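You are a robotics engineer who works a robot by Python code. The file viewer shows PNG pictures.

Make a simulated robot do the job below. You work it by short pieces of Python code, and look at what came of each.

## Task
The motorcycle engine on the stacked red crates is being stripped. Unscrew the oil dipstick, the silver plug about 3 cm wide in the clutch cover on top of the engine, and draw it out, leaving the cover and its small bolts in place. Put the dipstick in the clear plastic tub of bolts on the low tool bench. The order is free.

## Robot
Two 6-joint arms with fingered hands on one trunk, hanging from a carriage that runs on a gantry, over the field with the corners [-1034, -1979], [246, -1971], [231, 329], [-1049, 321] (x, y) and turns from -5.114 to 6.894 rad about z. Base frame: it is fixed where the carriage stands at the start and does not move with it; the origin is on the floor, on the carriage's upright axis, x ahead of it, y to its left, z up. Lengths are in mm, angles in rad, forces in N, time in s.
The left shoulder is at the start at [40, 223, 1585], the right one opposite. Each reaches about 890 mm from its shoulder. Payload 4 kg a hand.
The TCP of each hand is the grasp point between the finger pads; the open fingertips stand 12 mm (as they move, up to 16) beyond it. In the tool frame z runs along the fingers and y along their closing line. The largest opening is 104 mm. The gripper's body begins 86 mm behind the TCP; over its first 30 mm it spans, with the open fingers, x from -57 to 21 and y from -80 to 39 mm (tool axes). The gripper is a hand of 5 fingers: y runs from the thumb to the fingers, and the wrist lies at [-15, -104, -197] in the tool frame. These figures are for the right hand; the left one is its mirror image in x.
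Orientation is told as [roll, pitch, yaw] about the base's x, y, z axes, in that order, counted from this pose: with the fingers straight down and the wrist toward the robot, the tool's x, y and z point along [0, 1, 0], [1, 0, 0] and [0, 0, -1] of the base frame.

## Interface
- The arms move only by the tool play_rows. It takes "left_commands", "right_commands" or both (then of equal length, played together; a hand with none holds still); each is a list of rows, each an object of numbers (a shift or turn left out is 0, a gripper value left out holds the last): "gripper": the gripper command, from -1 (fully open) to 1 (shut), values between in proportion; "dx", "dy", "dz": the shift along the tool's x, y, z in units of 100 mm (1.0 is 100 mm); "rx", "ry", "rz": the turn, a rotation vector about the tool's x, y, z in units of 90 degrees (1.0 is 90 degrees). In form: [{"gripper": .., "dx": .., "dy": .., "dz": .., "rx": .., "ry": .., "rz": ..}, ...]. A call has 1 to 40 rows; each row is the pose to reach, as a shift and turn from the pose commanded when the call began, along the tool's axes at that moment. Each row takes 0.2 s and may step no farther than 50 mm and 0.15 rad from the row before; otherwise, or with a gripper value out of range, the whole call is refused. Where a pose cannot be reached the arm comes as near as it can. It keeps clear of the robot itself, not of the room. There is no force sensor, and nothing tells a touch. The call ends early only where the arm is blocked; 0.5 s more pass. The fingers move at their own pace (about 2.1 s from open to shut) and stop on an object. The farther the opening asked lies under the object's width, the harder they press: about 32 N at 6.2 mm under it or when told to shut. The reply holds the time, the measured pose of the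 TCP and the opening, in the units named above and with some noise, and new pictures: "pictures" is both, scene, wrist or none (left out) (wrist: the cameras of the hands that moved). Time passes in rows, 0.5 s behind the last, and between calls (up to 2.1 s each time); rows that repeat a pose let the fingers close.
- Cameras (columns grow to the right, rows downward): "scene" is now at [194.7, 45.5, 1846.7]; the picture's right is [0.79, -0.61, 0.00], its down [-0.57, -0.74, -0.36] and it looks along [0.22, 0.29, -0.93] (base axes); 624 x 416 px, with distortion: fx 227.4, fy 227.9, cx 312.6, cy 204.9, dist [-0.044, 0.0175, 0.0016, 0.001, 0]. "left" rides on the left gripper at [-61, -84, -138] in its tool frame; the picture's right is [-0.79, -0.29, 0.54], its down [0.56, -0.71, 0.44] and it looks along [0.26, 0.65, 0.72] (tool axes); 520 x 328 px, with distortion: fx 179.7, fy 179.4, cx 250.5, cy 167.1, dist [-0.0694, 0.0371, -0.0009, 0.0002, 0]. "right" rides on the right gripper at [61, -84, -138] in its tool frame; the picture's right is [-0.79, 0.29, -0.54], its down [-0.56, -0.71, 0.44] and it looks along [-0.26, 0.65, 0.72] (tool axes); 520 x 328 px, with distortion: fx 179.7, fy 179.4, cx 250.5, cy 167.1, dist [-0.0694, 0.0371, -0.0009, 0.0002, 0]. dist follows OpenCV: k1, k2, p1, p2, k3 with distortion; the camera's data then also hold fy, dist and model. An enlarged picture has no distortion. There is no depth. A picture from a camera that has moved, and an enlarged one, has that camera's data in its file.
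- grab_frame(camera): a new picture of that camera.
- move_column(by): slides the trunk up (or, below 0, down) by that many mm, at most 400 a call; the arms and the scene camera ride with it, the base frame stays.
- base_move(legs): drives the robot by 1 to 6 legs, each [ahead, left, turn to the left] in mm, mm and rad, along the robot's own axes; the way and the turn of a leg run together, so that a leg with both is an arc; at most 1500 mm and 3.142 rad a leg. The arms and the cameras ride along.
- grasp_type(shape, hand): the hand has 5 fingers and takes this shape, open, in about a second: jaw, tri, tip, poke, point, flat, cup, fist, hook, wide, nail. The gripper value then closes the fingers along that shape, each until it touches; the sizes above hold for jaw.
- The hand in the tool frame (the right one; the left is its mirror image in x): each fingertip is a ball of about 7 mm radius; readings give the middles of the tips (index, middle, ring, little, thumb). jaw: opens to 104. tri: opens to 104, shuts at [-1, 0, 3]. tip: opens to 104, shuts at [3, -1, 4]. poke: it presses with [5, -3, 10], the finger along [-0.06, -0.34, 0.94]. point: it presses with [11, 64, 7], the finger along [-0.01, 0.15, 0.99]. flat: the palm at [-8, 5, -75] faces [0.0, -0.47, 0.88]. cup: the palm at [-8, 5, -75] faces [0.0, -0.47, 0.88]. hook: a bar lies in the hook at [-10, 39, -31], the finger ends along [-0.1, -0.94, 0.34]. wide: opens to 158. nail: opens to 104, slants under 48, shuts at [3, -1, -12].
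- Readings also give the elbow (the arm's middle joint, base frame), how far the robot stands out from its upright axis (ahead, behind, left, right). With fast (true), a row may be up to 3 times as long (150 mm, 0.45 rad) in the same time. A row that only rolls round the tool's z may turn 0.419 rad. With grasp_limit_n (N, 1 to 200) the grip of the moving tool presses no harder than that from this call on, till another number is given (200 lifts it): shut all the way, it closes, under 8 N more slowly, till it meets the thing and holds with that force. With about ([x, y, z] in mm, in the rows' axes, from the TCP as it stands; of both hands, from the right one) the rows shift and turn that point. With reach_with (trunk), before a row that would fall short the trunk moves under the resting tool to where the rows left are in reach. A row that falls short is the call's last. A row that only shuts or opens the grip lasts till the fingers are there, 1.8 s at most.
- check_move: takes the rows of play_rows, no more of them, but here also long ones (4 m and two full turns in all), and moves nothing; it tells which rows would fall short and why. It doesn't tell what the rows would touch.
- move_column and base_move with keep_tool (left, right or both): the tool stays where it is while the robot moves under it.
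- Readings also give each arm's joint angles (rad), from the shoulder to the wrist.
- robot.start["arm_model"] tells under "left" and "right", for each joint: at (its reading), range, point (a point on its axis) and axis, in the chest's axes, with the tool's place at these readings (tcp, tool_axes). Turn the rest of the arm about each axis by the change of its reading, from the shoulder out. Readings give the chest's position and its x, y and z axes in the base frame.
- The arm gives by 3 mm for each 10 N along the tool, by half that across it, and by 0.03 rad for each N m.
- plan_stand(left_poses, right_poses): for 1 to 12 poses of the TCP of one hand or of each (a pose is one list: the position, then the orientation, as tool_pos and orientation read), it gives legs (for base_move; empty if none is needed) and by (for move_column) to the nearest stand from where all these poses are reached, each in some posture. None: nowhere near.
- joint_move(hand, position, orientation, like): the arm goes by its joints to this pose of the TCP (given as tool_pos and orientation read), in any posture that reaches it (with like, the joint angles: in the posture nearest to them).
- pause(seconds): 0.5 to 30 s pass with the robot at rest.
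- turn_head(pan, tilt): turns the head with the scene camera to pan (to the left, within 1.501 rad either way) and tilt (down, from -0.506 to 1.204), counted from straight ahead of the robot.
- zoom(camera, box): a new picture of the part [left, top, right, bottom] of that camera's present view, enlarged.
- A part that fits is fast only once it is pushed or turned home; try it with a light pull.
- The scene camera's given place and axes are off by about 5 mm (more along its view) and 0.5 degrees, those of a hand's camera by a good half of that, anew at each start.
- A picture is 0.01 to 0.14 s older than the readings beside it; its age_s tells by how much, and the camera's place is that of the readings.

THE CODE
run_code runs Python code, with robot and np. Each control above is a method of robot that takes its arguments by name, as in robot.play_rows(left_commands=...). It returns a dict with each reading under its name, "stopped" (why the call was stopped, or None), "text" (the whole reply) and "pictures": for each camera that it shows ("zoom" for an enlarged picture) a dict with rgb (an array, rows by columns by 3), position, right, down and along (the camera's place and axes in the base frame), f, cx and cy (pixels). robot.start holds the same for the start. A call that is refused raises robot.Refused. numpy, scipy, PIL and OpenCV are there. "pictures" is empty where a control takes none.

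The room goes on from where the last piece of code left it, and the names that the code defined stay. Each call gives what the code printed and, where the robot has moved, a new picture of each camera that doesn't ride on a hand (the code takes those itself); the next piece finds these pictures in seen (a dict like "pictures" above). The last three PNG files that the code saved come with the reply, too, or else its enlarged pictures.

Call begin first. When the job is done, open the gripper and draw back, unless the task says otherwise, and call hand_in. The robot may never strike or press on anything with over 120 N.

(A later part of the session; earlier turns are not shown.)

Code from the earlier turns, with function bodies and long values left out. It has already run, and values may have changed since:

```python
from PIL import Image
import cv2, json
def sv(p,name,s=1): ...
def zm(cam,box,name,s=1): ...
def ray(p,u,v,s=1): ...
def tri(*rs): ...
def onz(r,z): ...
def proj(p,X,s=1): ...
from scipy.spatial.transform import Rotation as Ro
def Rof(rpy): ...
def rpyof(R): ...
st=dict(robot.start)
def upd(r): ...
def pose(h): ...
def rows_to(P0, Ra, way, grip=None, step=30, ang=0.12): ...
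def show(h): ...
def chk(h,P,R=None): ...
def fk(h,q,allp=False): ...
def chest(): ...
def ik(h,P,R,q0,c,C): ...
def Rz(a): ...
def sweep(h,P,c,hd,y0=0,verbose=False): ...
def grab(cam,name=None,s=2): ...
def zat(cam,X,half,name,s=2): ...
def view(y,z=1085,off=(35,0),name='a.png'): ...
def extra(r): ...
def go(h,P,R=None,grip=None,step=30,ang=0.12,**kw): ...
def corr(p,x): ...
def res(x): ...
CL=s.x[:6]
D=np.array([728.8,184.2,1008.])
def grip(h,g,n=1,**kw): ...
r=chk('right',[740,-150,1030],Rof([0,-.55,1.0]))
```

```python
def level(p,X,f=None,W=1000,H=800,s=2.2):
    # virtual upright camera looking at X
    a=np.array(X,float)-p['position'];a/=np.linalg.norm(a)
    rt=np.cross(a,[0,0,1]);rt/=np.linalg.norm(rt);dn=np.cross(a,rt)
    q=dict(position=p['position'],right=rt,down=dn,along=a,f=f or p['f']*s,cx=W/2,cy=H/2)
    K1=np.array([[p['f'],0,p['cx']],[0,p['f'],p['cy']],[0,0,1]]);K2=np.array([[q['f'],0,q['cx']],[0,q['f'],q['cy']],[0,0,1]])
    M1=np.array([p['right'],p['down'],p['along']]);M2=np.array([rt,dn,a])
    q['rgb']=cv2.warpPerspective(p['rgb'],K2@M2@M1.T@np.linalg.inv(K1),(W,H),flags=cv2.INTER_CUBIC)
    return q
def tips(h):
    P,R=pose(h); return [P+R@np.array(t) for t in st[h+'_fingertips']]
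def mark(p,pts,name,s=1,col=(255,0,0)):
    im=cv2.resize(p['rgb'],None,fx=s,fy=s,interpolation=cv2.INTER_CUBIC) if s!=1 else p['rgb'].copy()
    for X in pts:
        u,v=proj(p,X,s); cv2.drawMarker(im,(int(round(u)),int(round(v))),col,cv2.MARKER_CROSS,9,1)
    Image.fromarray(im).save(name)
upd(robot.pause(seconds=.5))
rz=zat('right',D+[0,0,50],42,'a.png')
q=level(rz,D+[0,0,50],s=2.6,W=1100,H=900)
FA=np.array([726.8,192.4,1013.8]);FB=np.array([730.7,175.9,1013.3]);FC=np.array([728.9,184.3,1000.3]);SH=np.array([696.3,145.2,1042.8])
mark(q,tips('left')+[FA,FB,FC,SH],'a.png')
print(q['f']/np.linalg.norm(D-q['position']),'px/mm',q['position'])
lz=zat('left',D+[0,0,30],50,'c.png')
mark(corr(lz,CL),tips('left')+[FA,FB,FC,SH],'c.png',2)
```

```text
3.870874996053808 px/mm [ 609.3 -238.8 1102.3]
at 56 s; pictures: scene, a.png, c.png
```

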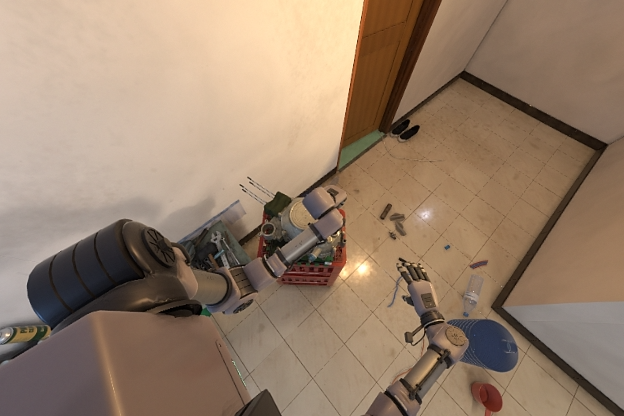

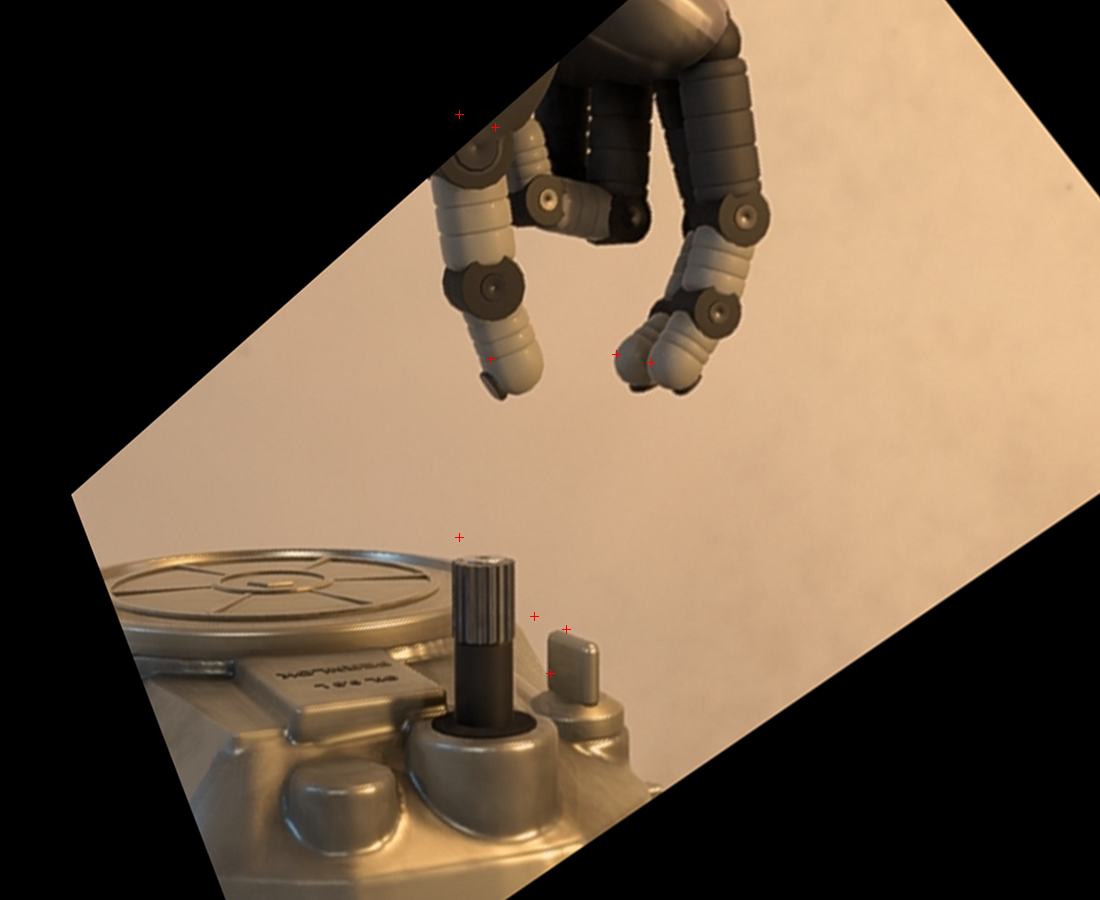

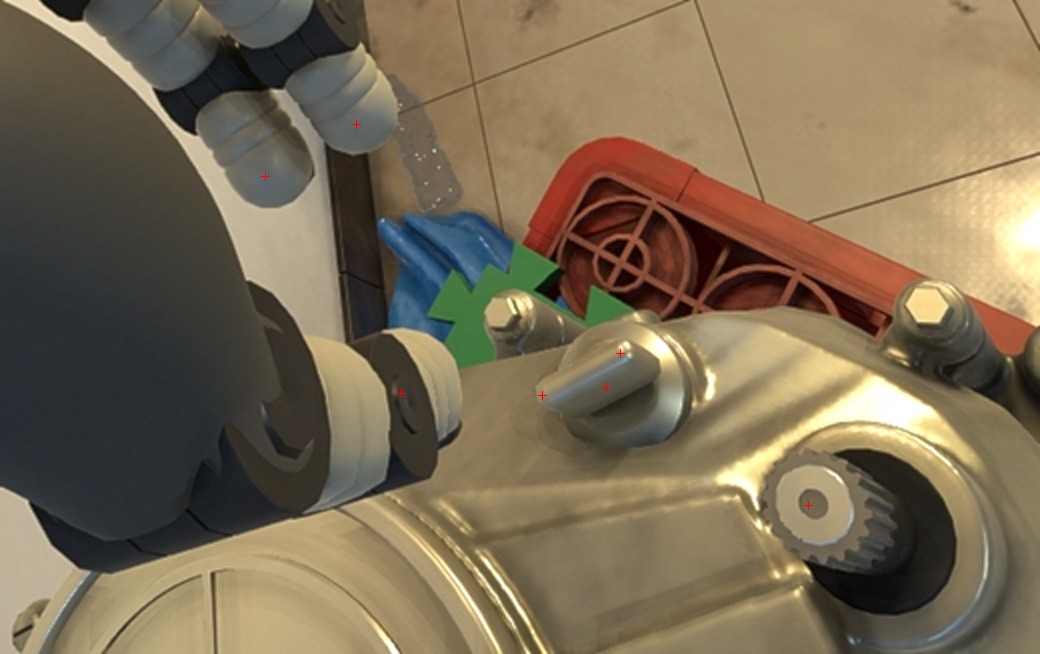

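```python
AX=np.array([729.0,184.0])
OFF=np.array([2.5,0,0])
def at(y,z):
    R=Rof([0,0,y]); return np.array([AX[0],AX[1],z])-R@OFF,R
def look(X=None,hr=24,hl=32):
    X=np.array([AX[0],AX[1],1012.]) if X is None else np.array(X,float)
    rz=zat('right',X,hr,'a.png'); q=level(rz,X,f=2600,W=900,H=750); sv(q,'a.png')
    lz=zat('left',X,hl,'b.png')
    return q,lz
go('left',*at(0.23,1028),step=15)
upd(robot.pause(seconds=.5)); show('left')
q,lz=look()
mark(corr(lz,CL),tips('left')+[FA-[0,0,4],FB-[0,0,4]],'b.png',2)
```

```text
left [730.6, 180.0, 1028.5] [-0.004, 0.0, 0.227] open 27.8 q [0.003, -0.026, 0.0, 1.571, -0.262, -0.965, 0.403] elbow [311.1, 144.3, 1239.4]
left [730.6, 180.0, 1028.5] [-0.004, 0.0, 0.227] open 27.8 q [0.003, -0.026, 0.0, 1.571, -0.262, -0.965, 0.403] elbow [311.1, 144.3, 1239.4]
at 58 s; pictures: scene, a.png, b.png
```

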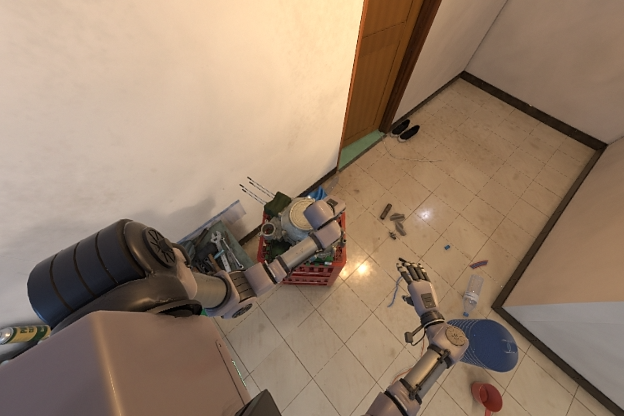

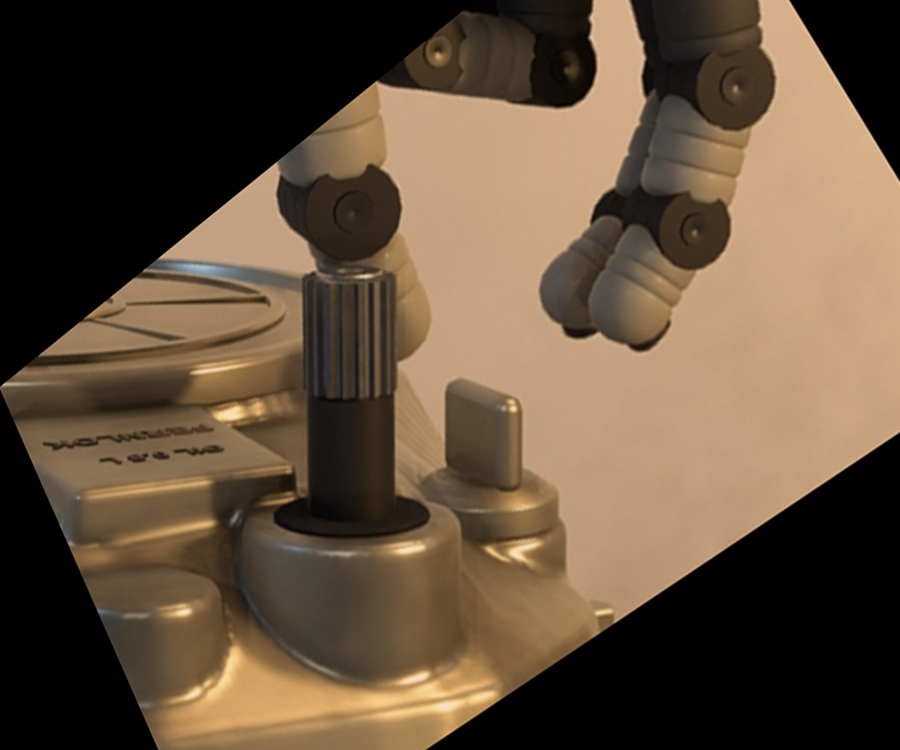

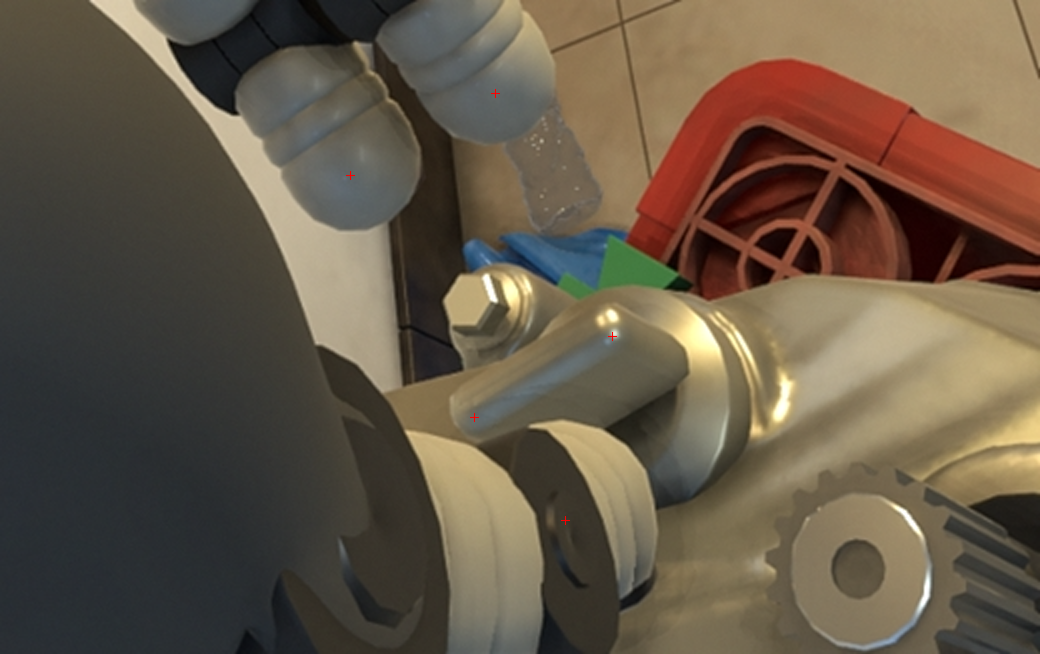

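```python
AX=np.array([728.5,184.3])
go('left',*at(0.23,1006.5),step=8)
upd(robot.pause(seconds=.5)); show('left')
q,lz=look()
```

```text
left [730.8, 183.6, 1011.5] [-0.002, 0.004, 0.228] open 29.0 q [0.009, -0.021, 0.0, 1.508, -0.265, -0.918, 0.421] elbow [314.3, 145.0, 1240.6]
left [730.5, 183.7, 1011.5] [-0.001, 0.006, 0.228] open 28.4 q [0.01, -0.021, 0.0, 1.51, -0.265, -0.922, 0.419] elbow [313.6, 144.5, 1239.3]
at 59 s; pictures: scene, a.png, b.png
```

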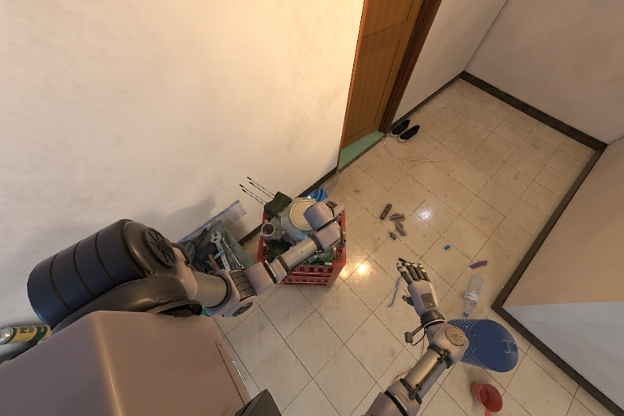

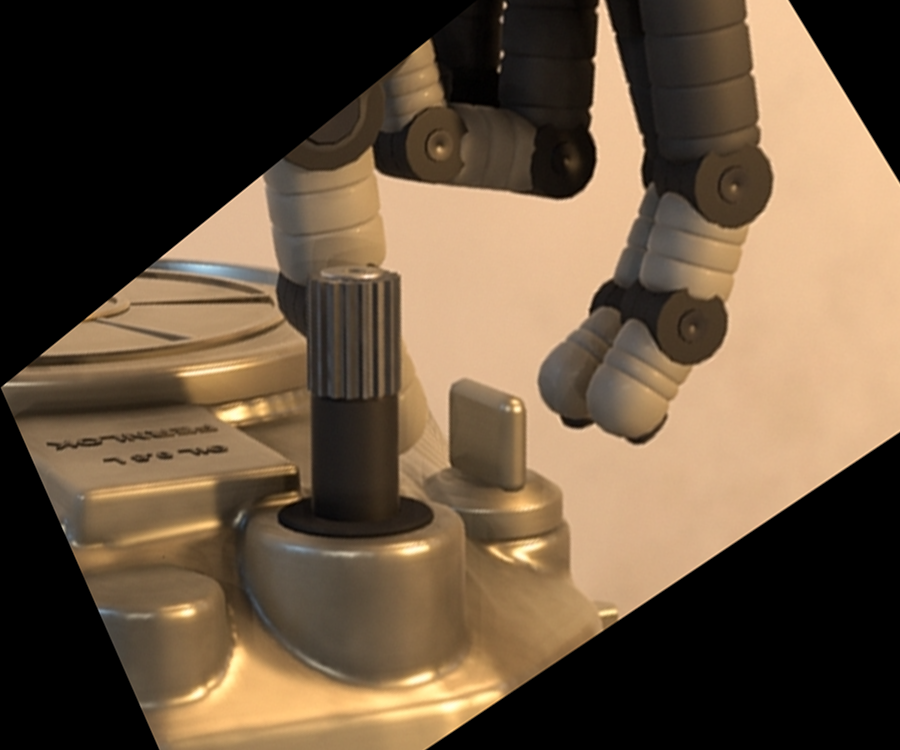

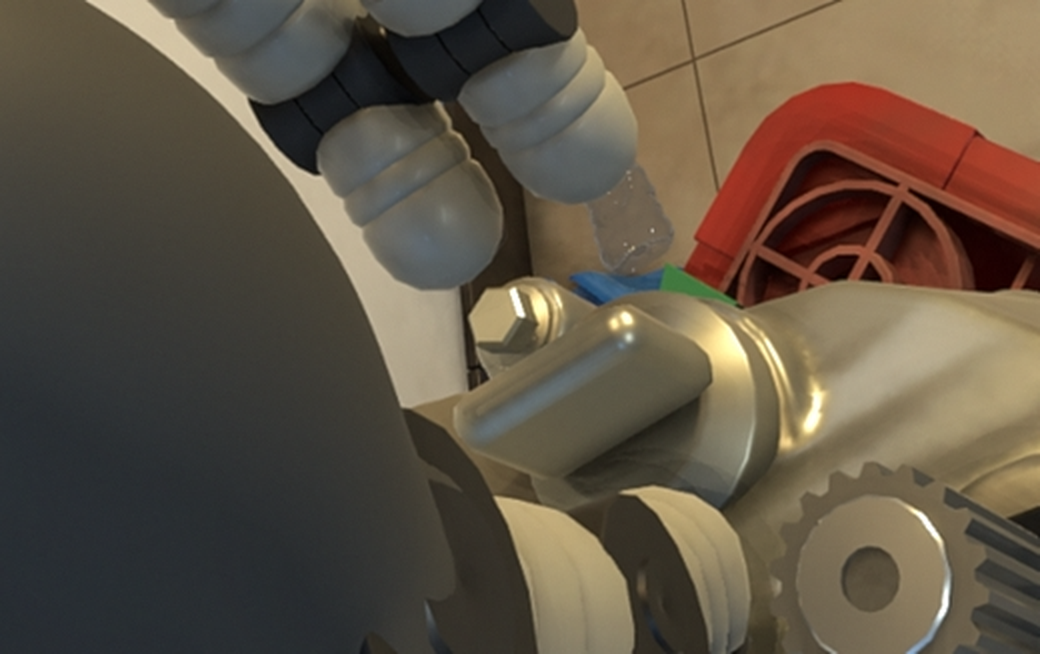

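```python
CMD=list(at(0.23,1006.5))
def cgo(way,grip=None,step=10,ang=0.12,**kw):
    global CMD
    rows=rows_to(CMD[0],CMD[1],way,grip,step,ang)
    r=upd(robot.play_rows(left_commands=rows,**kw))
    CMD=[np.array(way[-1][0],float),way[-1][1]]
    if r['stopped']: print('STOP',r['stopped'])
    extra(r); err(); return r
def err():
    P,R=pose('left')
    print('pos',P,'rpy',st['left_orientation'],'dP',(P-CMD[0]).round(1),'dR',Ro.from_matrix(R@CMD[1].T).as_rotvec().round(3),'open',st['left_opening'])
cgo([at(0.23,1016)])
grip('left',0.72)
err()
cgo([at(0.23,1008)],step=4)
upd(robot.pause(seconds=.5)); err()
q,lz=look()
```

```text
pos [ 729.   182.7 1015.4] rpy [0.002, 0.004, 0.228] dP [-0.1  0.8 -0.6] dR [ 0.001  0.004 -0.002] open 27.4
0.72 open 13.4 [[-6.9, 15.8, 3.3], [10.0, 14.5, 4.3], [26.1, -6.8, -55.2], [41.9, -10.5, -62.2], [-0.5, -15.4, 3.3]] [728.9, 182.6, 1015.5]
pos [ 728.9  182.6 1015.5] rpy [0.002, 0.002, 0.228] dP [-0.2  0.7 -0.5] dR [ 0.001  0.002 -0.002] open 13.4
pos [ 729.   183.4 1006.7] rpy [0.002, 0.002, 0.226] dP [-0.1  1.5 -1.3] dR [ 0.001  0.002 -0.004] open 13.5
pos [ 729.1  183.5 1006.8] rpy [0.002, 0.002, 0.228] dP [ 0.   1.6 -1.2] dR [ 0.001  0.002 -0.002] open 13.5
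at 63 s; pictures: scene, a.png, b.png
```

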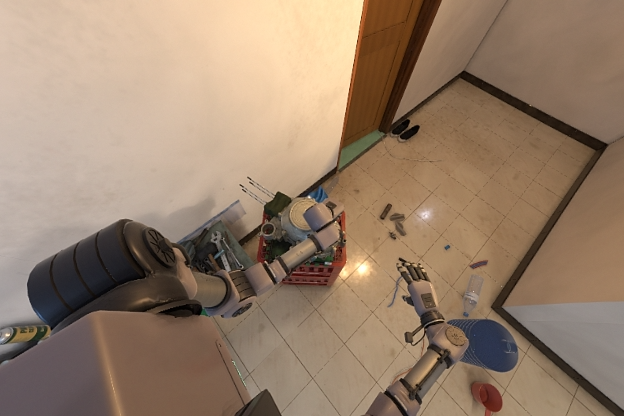

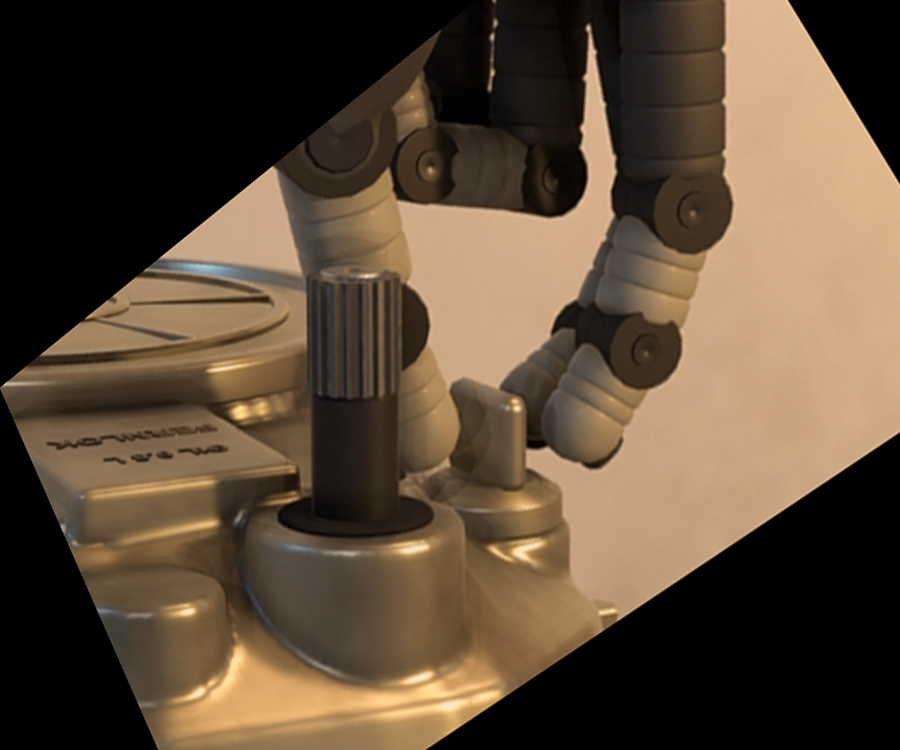

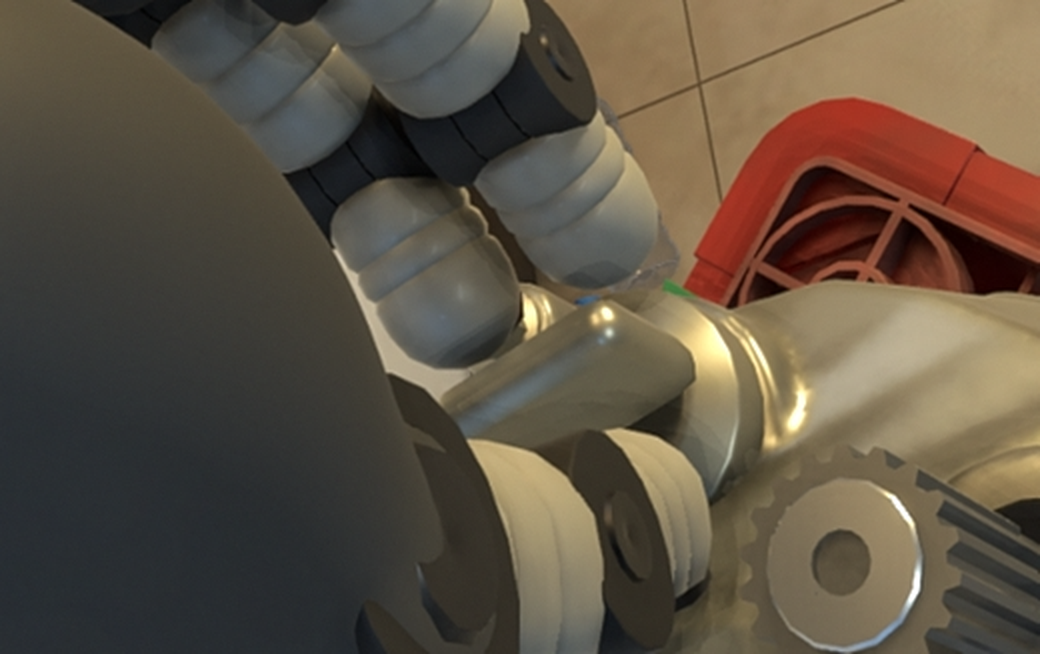

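```python
CMD[0]=CMD[0]+np.array([0,1.5,-1.2])
cgo([at(0.23,1006)],step=4)
grip('left',1.0); grip('left',1.0); err()
q,lz=look(); sv(lz,'c.png',2)
def turn(y0,y1,z0,z1,da=0.08,**kw):
    n=max(1,int(np.ceil(abs(y1-y0)/da)))
    return cgo([at(y0+(y1-y0)*i/n,z0+(z1-z0)*i/n) for i in range(1,n+1)],ang=0.41 if da>.14 else .149,**kw)
turn(0.23,0.55,1006,1006,da=0.05)
print(st['left_fingertips'])
q,lz=look()
```

```text
pos [ 729.2  182.5 1006.1] rpy [0.002, 0.002, 0.226] dP [0.1 0.6 0.1] dR [ 0.001  0.002 -0.004] open 13.5
1.0 open 1.9 [[-6.3, 8.0, 3.8], [9.2, 7.8, 2.6], [26.5, -6.9, -57.7], [41.7, -10.0, -62.5], [0.9, -6.8, 2.3]] [729.4, 182.1, 1005.7]
1.0 open 1.3 [[-6.3, 8.0, 3.8], [9.2, 7.8, 2.6], [26.1, -7.1, -63.2], [41.3, -9.4, -66.6], [0.6, -5.7, 1.8]] [729.3, 182.0, 1005.7]
pos [ 729.3  182.  1005.7] rpy [-0.001, 0.001, 0.228] dP [ 0.2  0.1 -0.3] dR [-0.001  0.001 -0.002] open 1.3
pos [ 731.   180.2 1006.7] rpy [0.003, -0.003, 0.548] dP [ 1.2 -2.   0.7] dR [ 0.004 -0.001 -0.002] open 0.5
[[-5.4, 5.6, 2.7], [10.1, 10.6, 4.5], [26.9, -5.3, -65.0], [41.6, -6.4, -71.1], [3.2, -8.1, 2.1]]
at 67 s; pictures: scene, c.png, a.png, b.png
```

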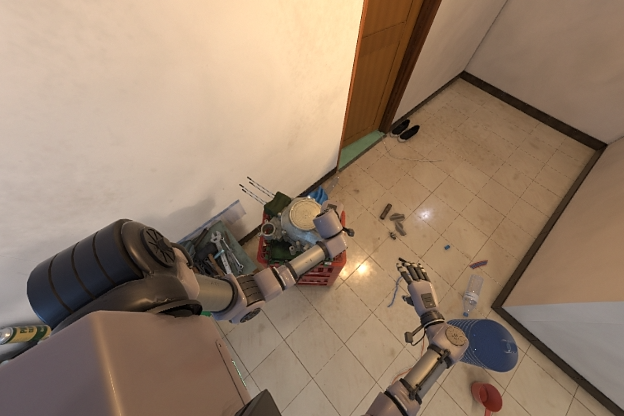

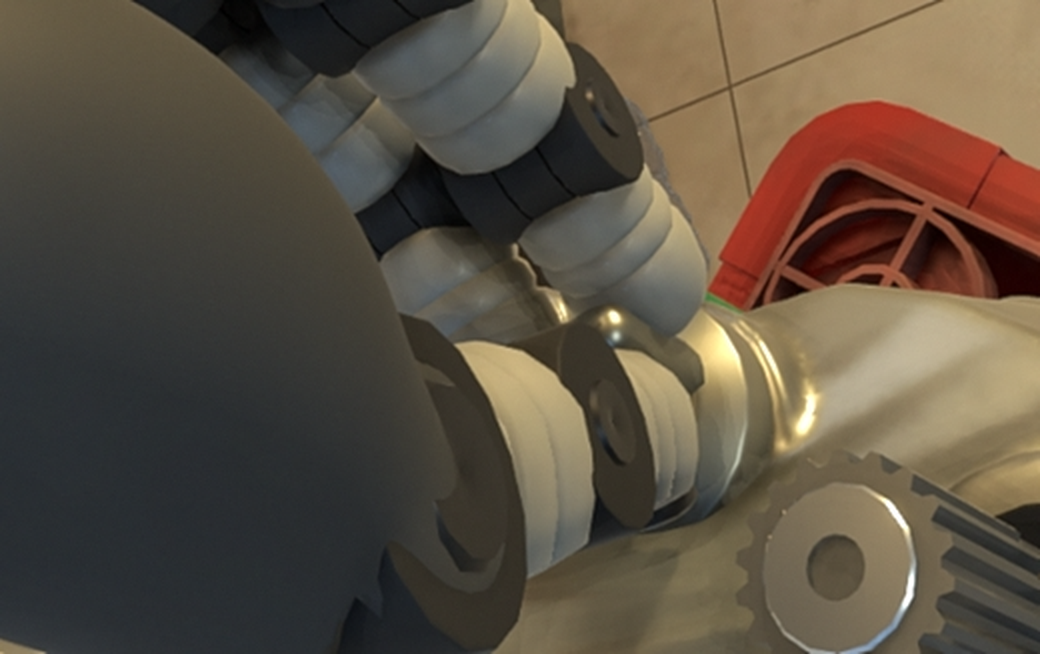

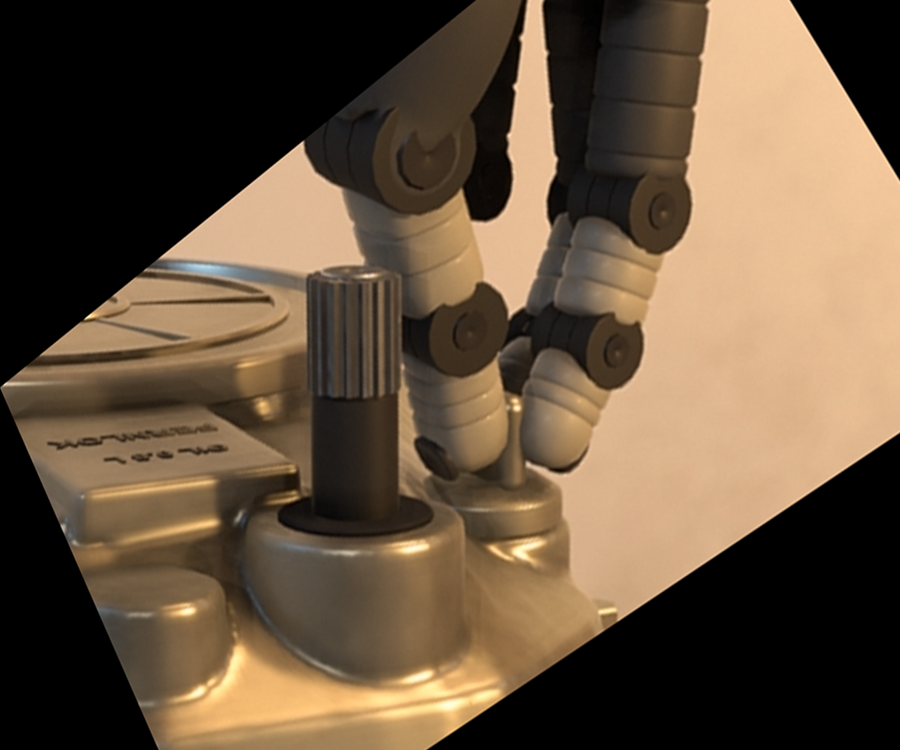

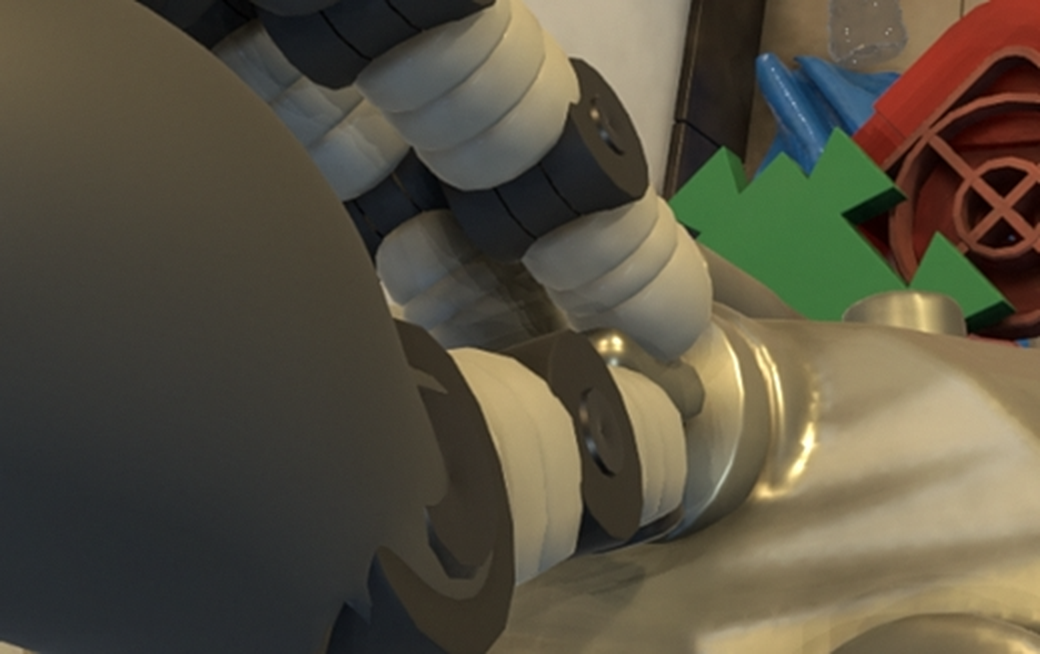

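```python
turn(0.55,0.8,1006,1006,da=0.05)
print(st['left_fingertips'])
q,lz=look()
```

```text
pos [ 731.5  180.8 1006. ] rpy [-0.001, -0.007, 0.794] dP [ 1.2 -1.8  0. ] dR [ 0.004 -0.006 -0.006] open 0.4
[[-5.9, 5.4, 5.0], [10.1, 10.6, 4.5], [26.9, -5.3, -65.0], [41.6, -6.4, -71.1], [2.4, -8.7, 2.0]]
at 68 s; pictures: scene, a.png, b.png
```

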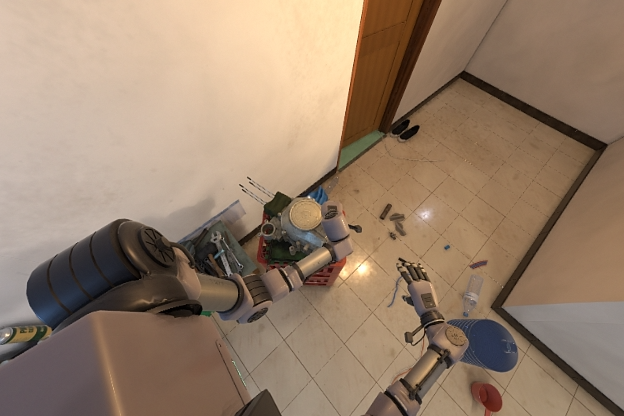

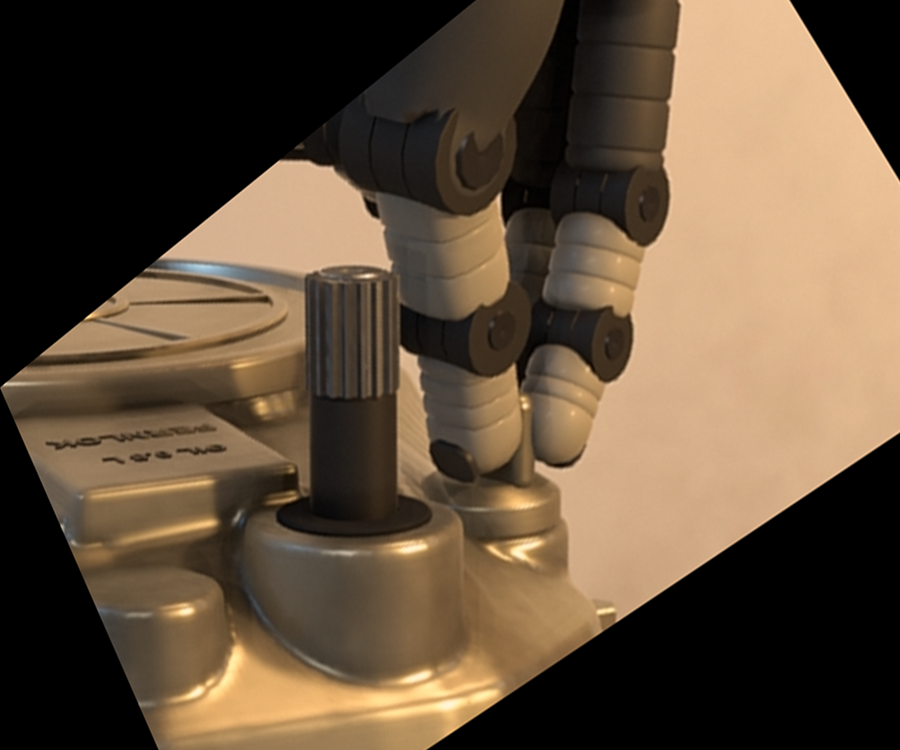

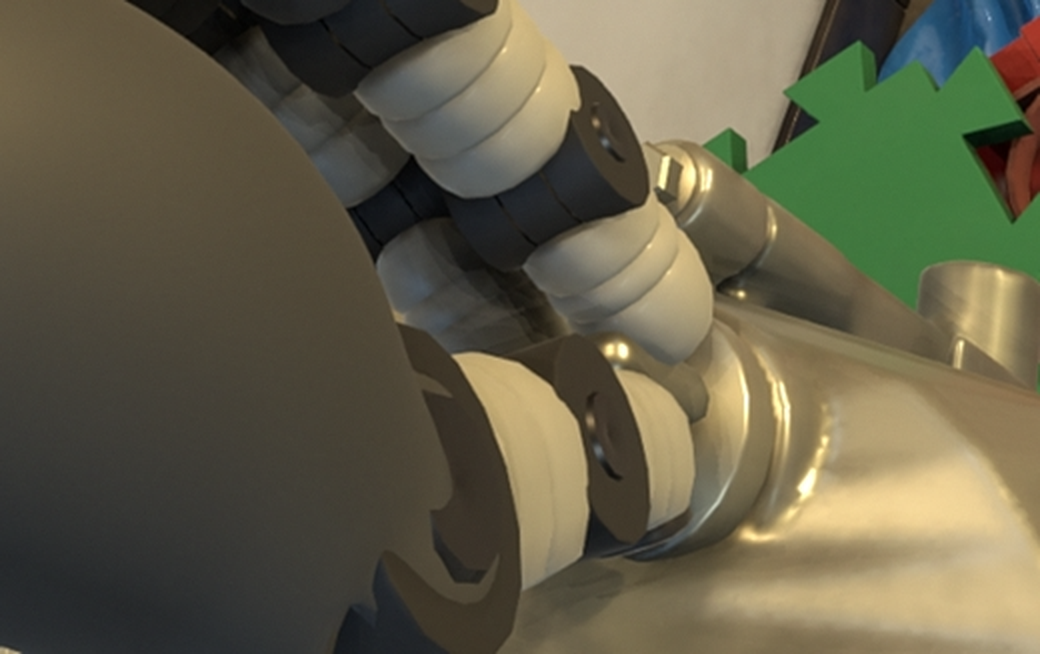

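```python
turn(0.8,1.4,1006,1006.2,da=0.08); print(st['left_fingertips'])
q,lz=look(); sv(q,'c.png')
turn(1.4,2.0,1006.2,1006.5,da=0.08); print(st['left_fingertips']); show('left')
q,lz=look()
```

```text
pos [ 731.3  184.9 1006.8] rpy [0.004, -0.005, 1.397] dP [0.3 1.  0.6] dR [ 0.006  0.003 -0.003] open 0.2
[[-6.1, 9.3, 5.0], [9.8, 5.2, 2.1], [26.9, -5.3, -65.0], [41.6, -6.4, -71.1], [-3.5, -7.4, 1.9]]
pos [ 731.1  187.1 1006.2] rpy [-0.004, -0.007, 2.0] dP [ 0.3  1.8 -0.3] dR [ 0.008 -0.001 -0.   ] open 0.2
[[-5.4, 8.0, 4.3], [10.0, 5.9, 3.4], [26.9, -5.3, -65.0], [41.6, -6.4, -71.1], [-0.5, -7.3, 1.5]]
left [731.1, 187.1, 1006.2] [-0.004, -0.007, 2.0] open 0.2 q [0.483, -0.133, 0.0, 0.775, -0.642, -1.669, 2.258] elbow [461.7, 92.4, 1296.3]
at 72 s; pictures: scene, c.png, a.png, b.png
```

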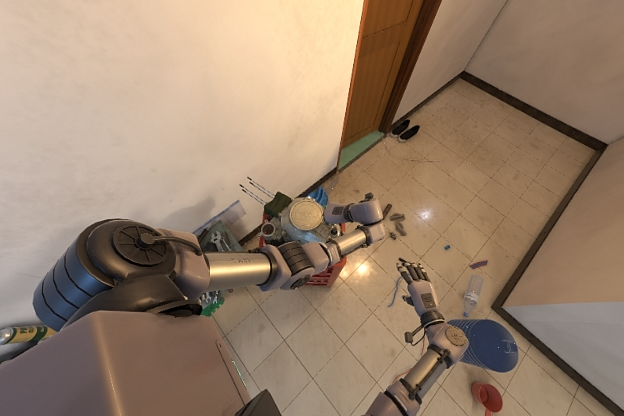

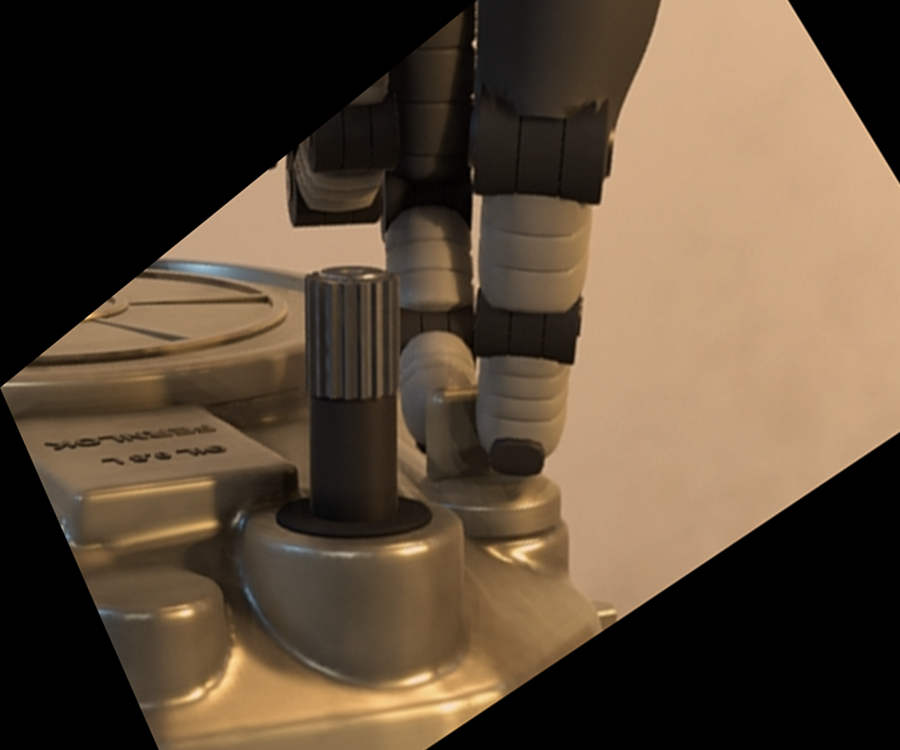

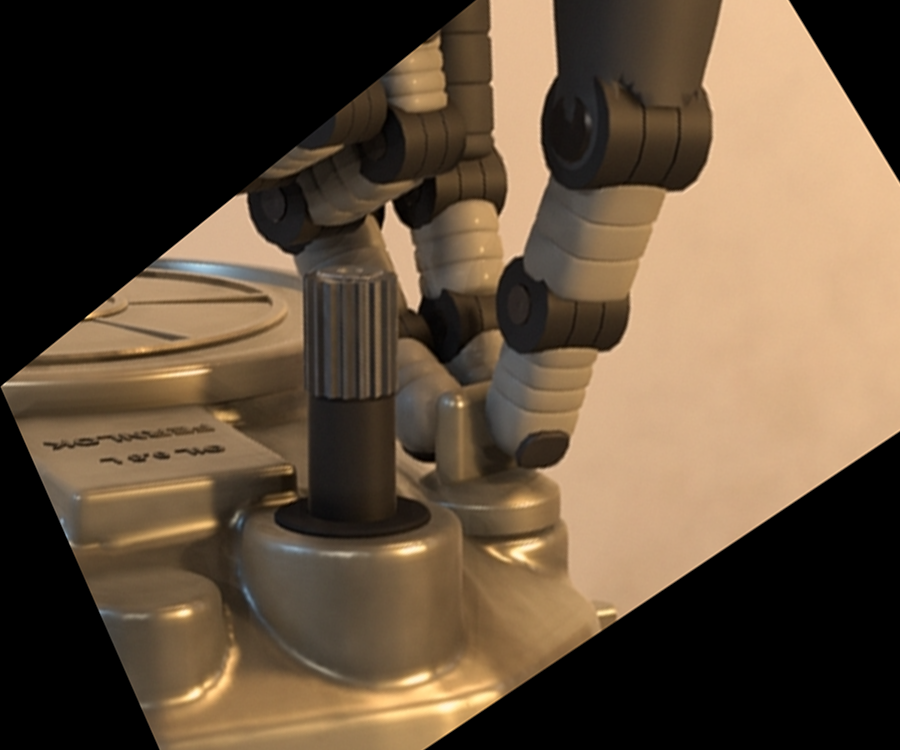

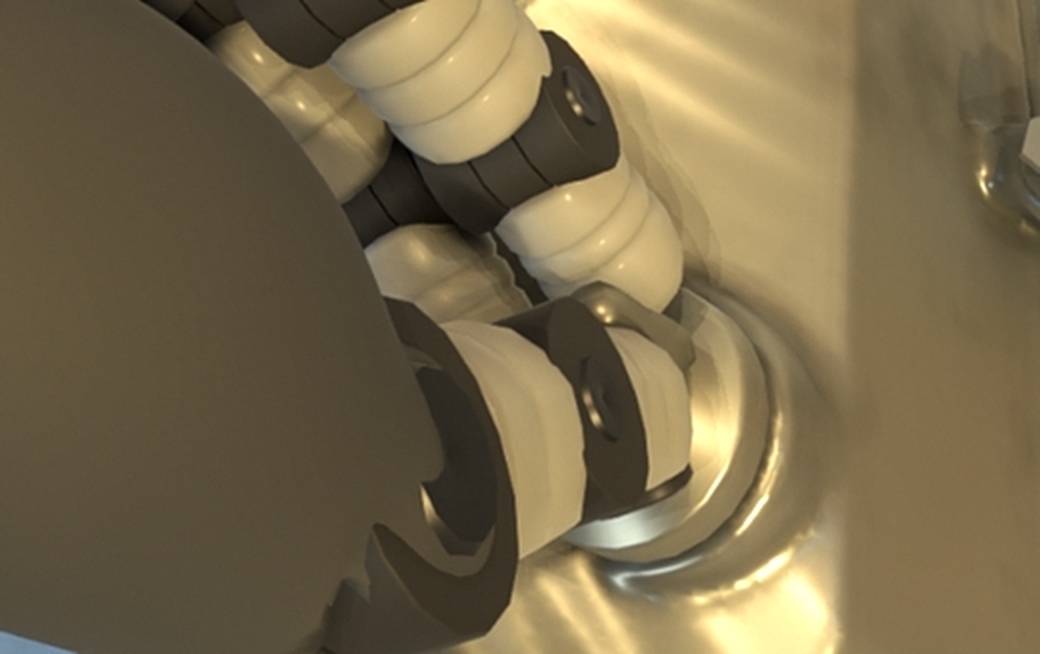

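```python
cgo([at(2.0,1009.5)],step=1.5)
q,lz=look(); sv(q,'c.png')
cgo([at(2.0,1006.5)],step=1.5)
grip('left',0.70)
cgo([at(2.0,1030)],step=8)
turn(2.0,-1.04,1030,1030,da=0.14)
upd(robot.pause(seconds=.5)); err(); show('left')
q,lz=look()
```

```text
pos [ 731.1  187.  1006.5] rpy [-0.001, -0.006, 2.0] dP [ 0.3  1.7 -3. ] dR [ 0.006  0.002 -0.   ] open 0.2
pos [ 731.3  187.  1006.2] rpy [-0.003, -0.008, 2.002] dP [ 0.5  1.7 -0.3] dR [0.009 0.001 0.002] open 0.2
0.7 open 15.1 [[-7.2, 14.5, 3.6], [9.7, 15.5, 3.7], [25.4, -7.2, -56.4], [42.0, -9.5, -63.3], [0.7, -15.8, 3.2]] [730.9, 184.5, 1006.9]
pos [ 731.   186.3 1031.2] rpy [-0.004, -0.004, 1.999] dP [0.2 1.  1.2] dR [ 0.005 -0.002 -0.001] open 14.3
pos [ 725.7  182.7 1029.5] rpy [-0.001, 0.002, -1.042] dP [-0.6 -0.3 -0.5] dR [ 0.001  0.002 -0.002] open 14.3
pos [ 727.8  183.  1030.3] rpy [-0.002, 0.002, -1.039] dP [ 1.5 -0.   0.3] dR [0.001 0.003 0.001] open 14.3
left [727.8, 183.0, 1030.3] [-0.002, 0.002, -1.039] open 14.3 q [0.15, 0.284, 0.0, 1.504, 0.819, -1.293, -1.009] elbow [370.7, 244.5, 1258.9]
at 81 s; pictures: scene, c.png, a.png, b.png
```

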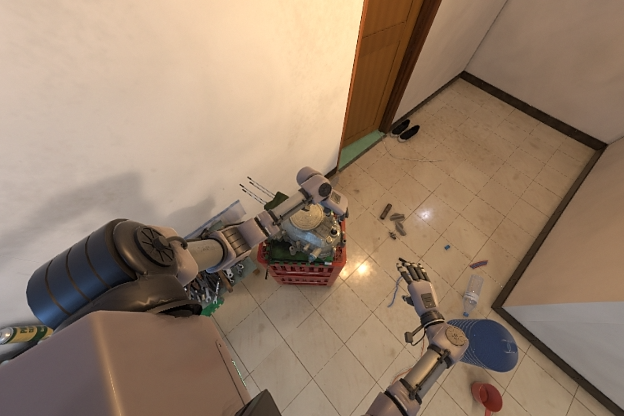

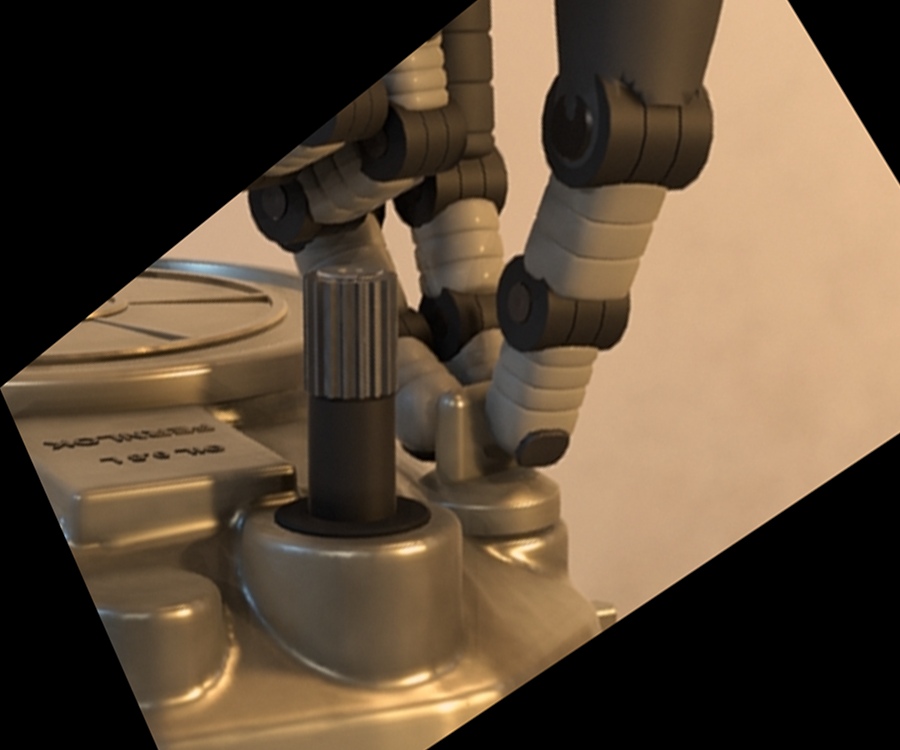

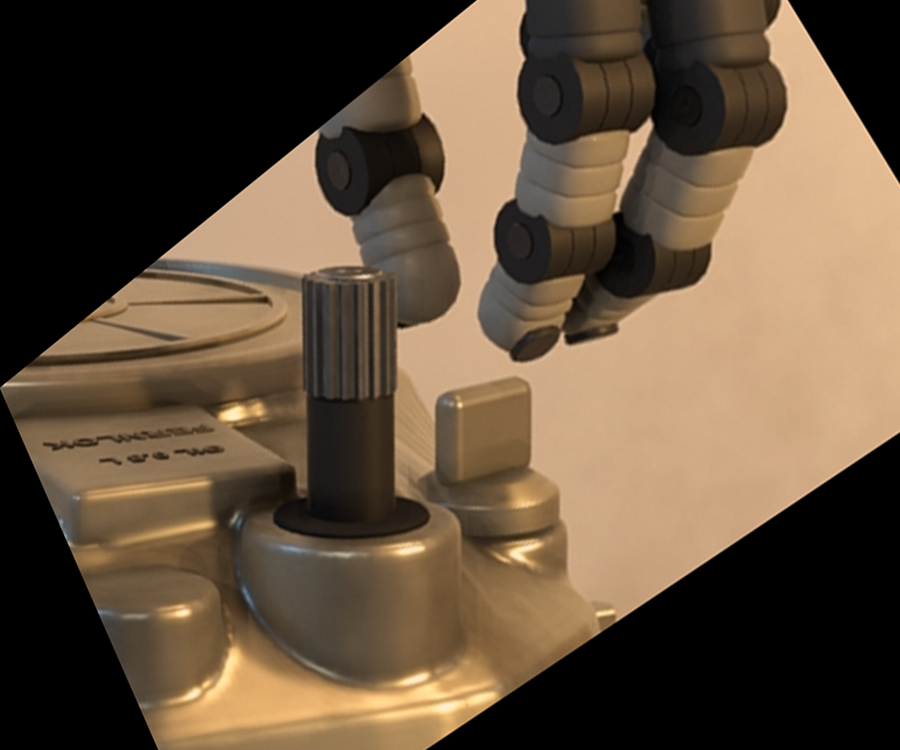

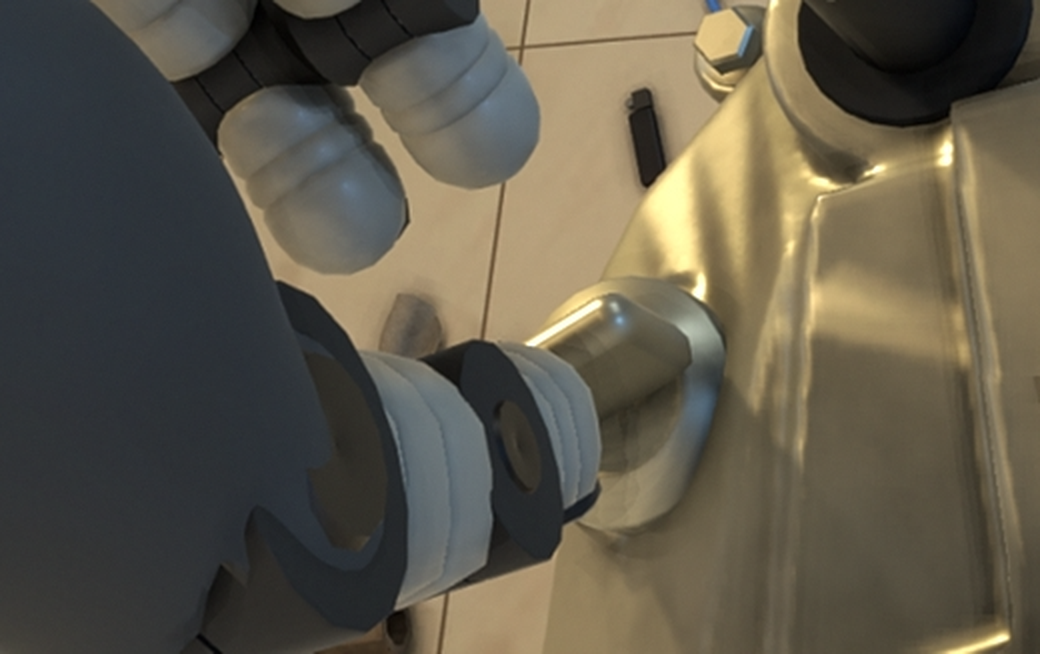

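```python
AX=np.array([728.2,184.6])
cgo([at(-1.04,1014)],step=8)
cgo([at(-1.04,1007)],step=3.5)
q,lz=look(); sv(q,'c.png')
if abs(pose('left')[0][2]-1007)<1.8:
    grip('left',1.0); err()
    turn(-1.04,0.4,1007,1007.4,da=0.1); print(st['left_fingertips'])
    q,lz=look()
```

```text
pos [ 725.8  181.8 1014.7] rpy [-0.002, 0.0, -1.039] dP [-0.2 -1.5  0.7] dR [-0.001  0.002  0.001] open 14.3
pos [ 725.9  183.  1006.9] rpy [-0.004, 0.0, -1.039] dP [-0.1 -0.3 -0.1] dR [-0.002  0.003  0.001] open 14.3
1.0 open 0.0 [[-6.7, 7.3, 4.2], [9.5, 7.7, 3.1], [26.2, -8.0, -56.5], [42.0, -9.3, -63.3], [0.6, -7.8, 3.1]] [725.6, 182.9, 1007.5]
pos [ 725.6  182.9 1007.5] rpy [-0.004, 0.002, -1.039] dP [-0.4 -0.4  0.5] dR [-0.     0.004  0.001] open 0.0
pos [ 728.8  181.3 1007.9] rpy [-0.003, 0.0, 0.401] dP [-0.4 -1.   0.5] dR [-0.003 -0.001  0.001] open 0.0
[[-6.7, 7.3, 4.2], [9.5, 7.7, 3.1], [27.1, -3.6, -65.5], [42.5, -7.7, -70.2], [0.1, -6.8, 2.9]]
at 87 s; pictures: scene, c.png, a.png, b.png
```

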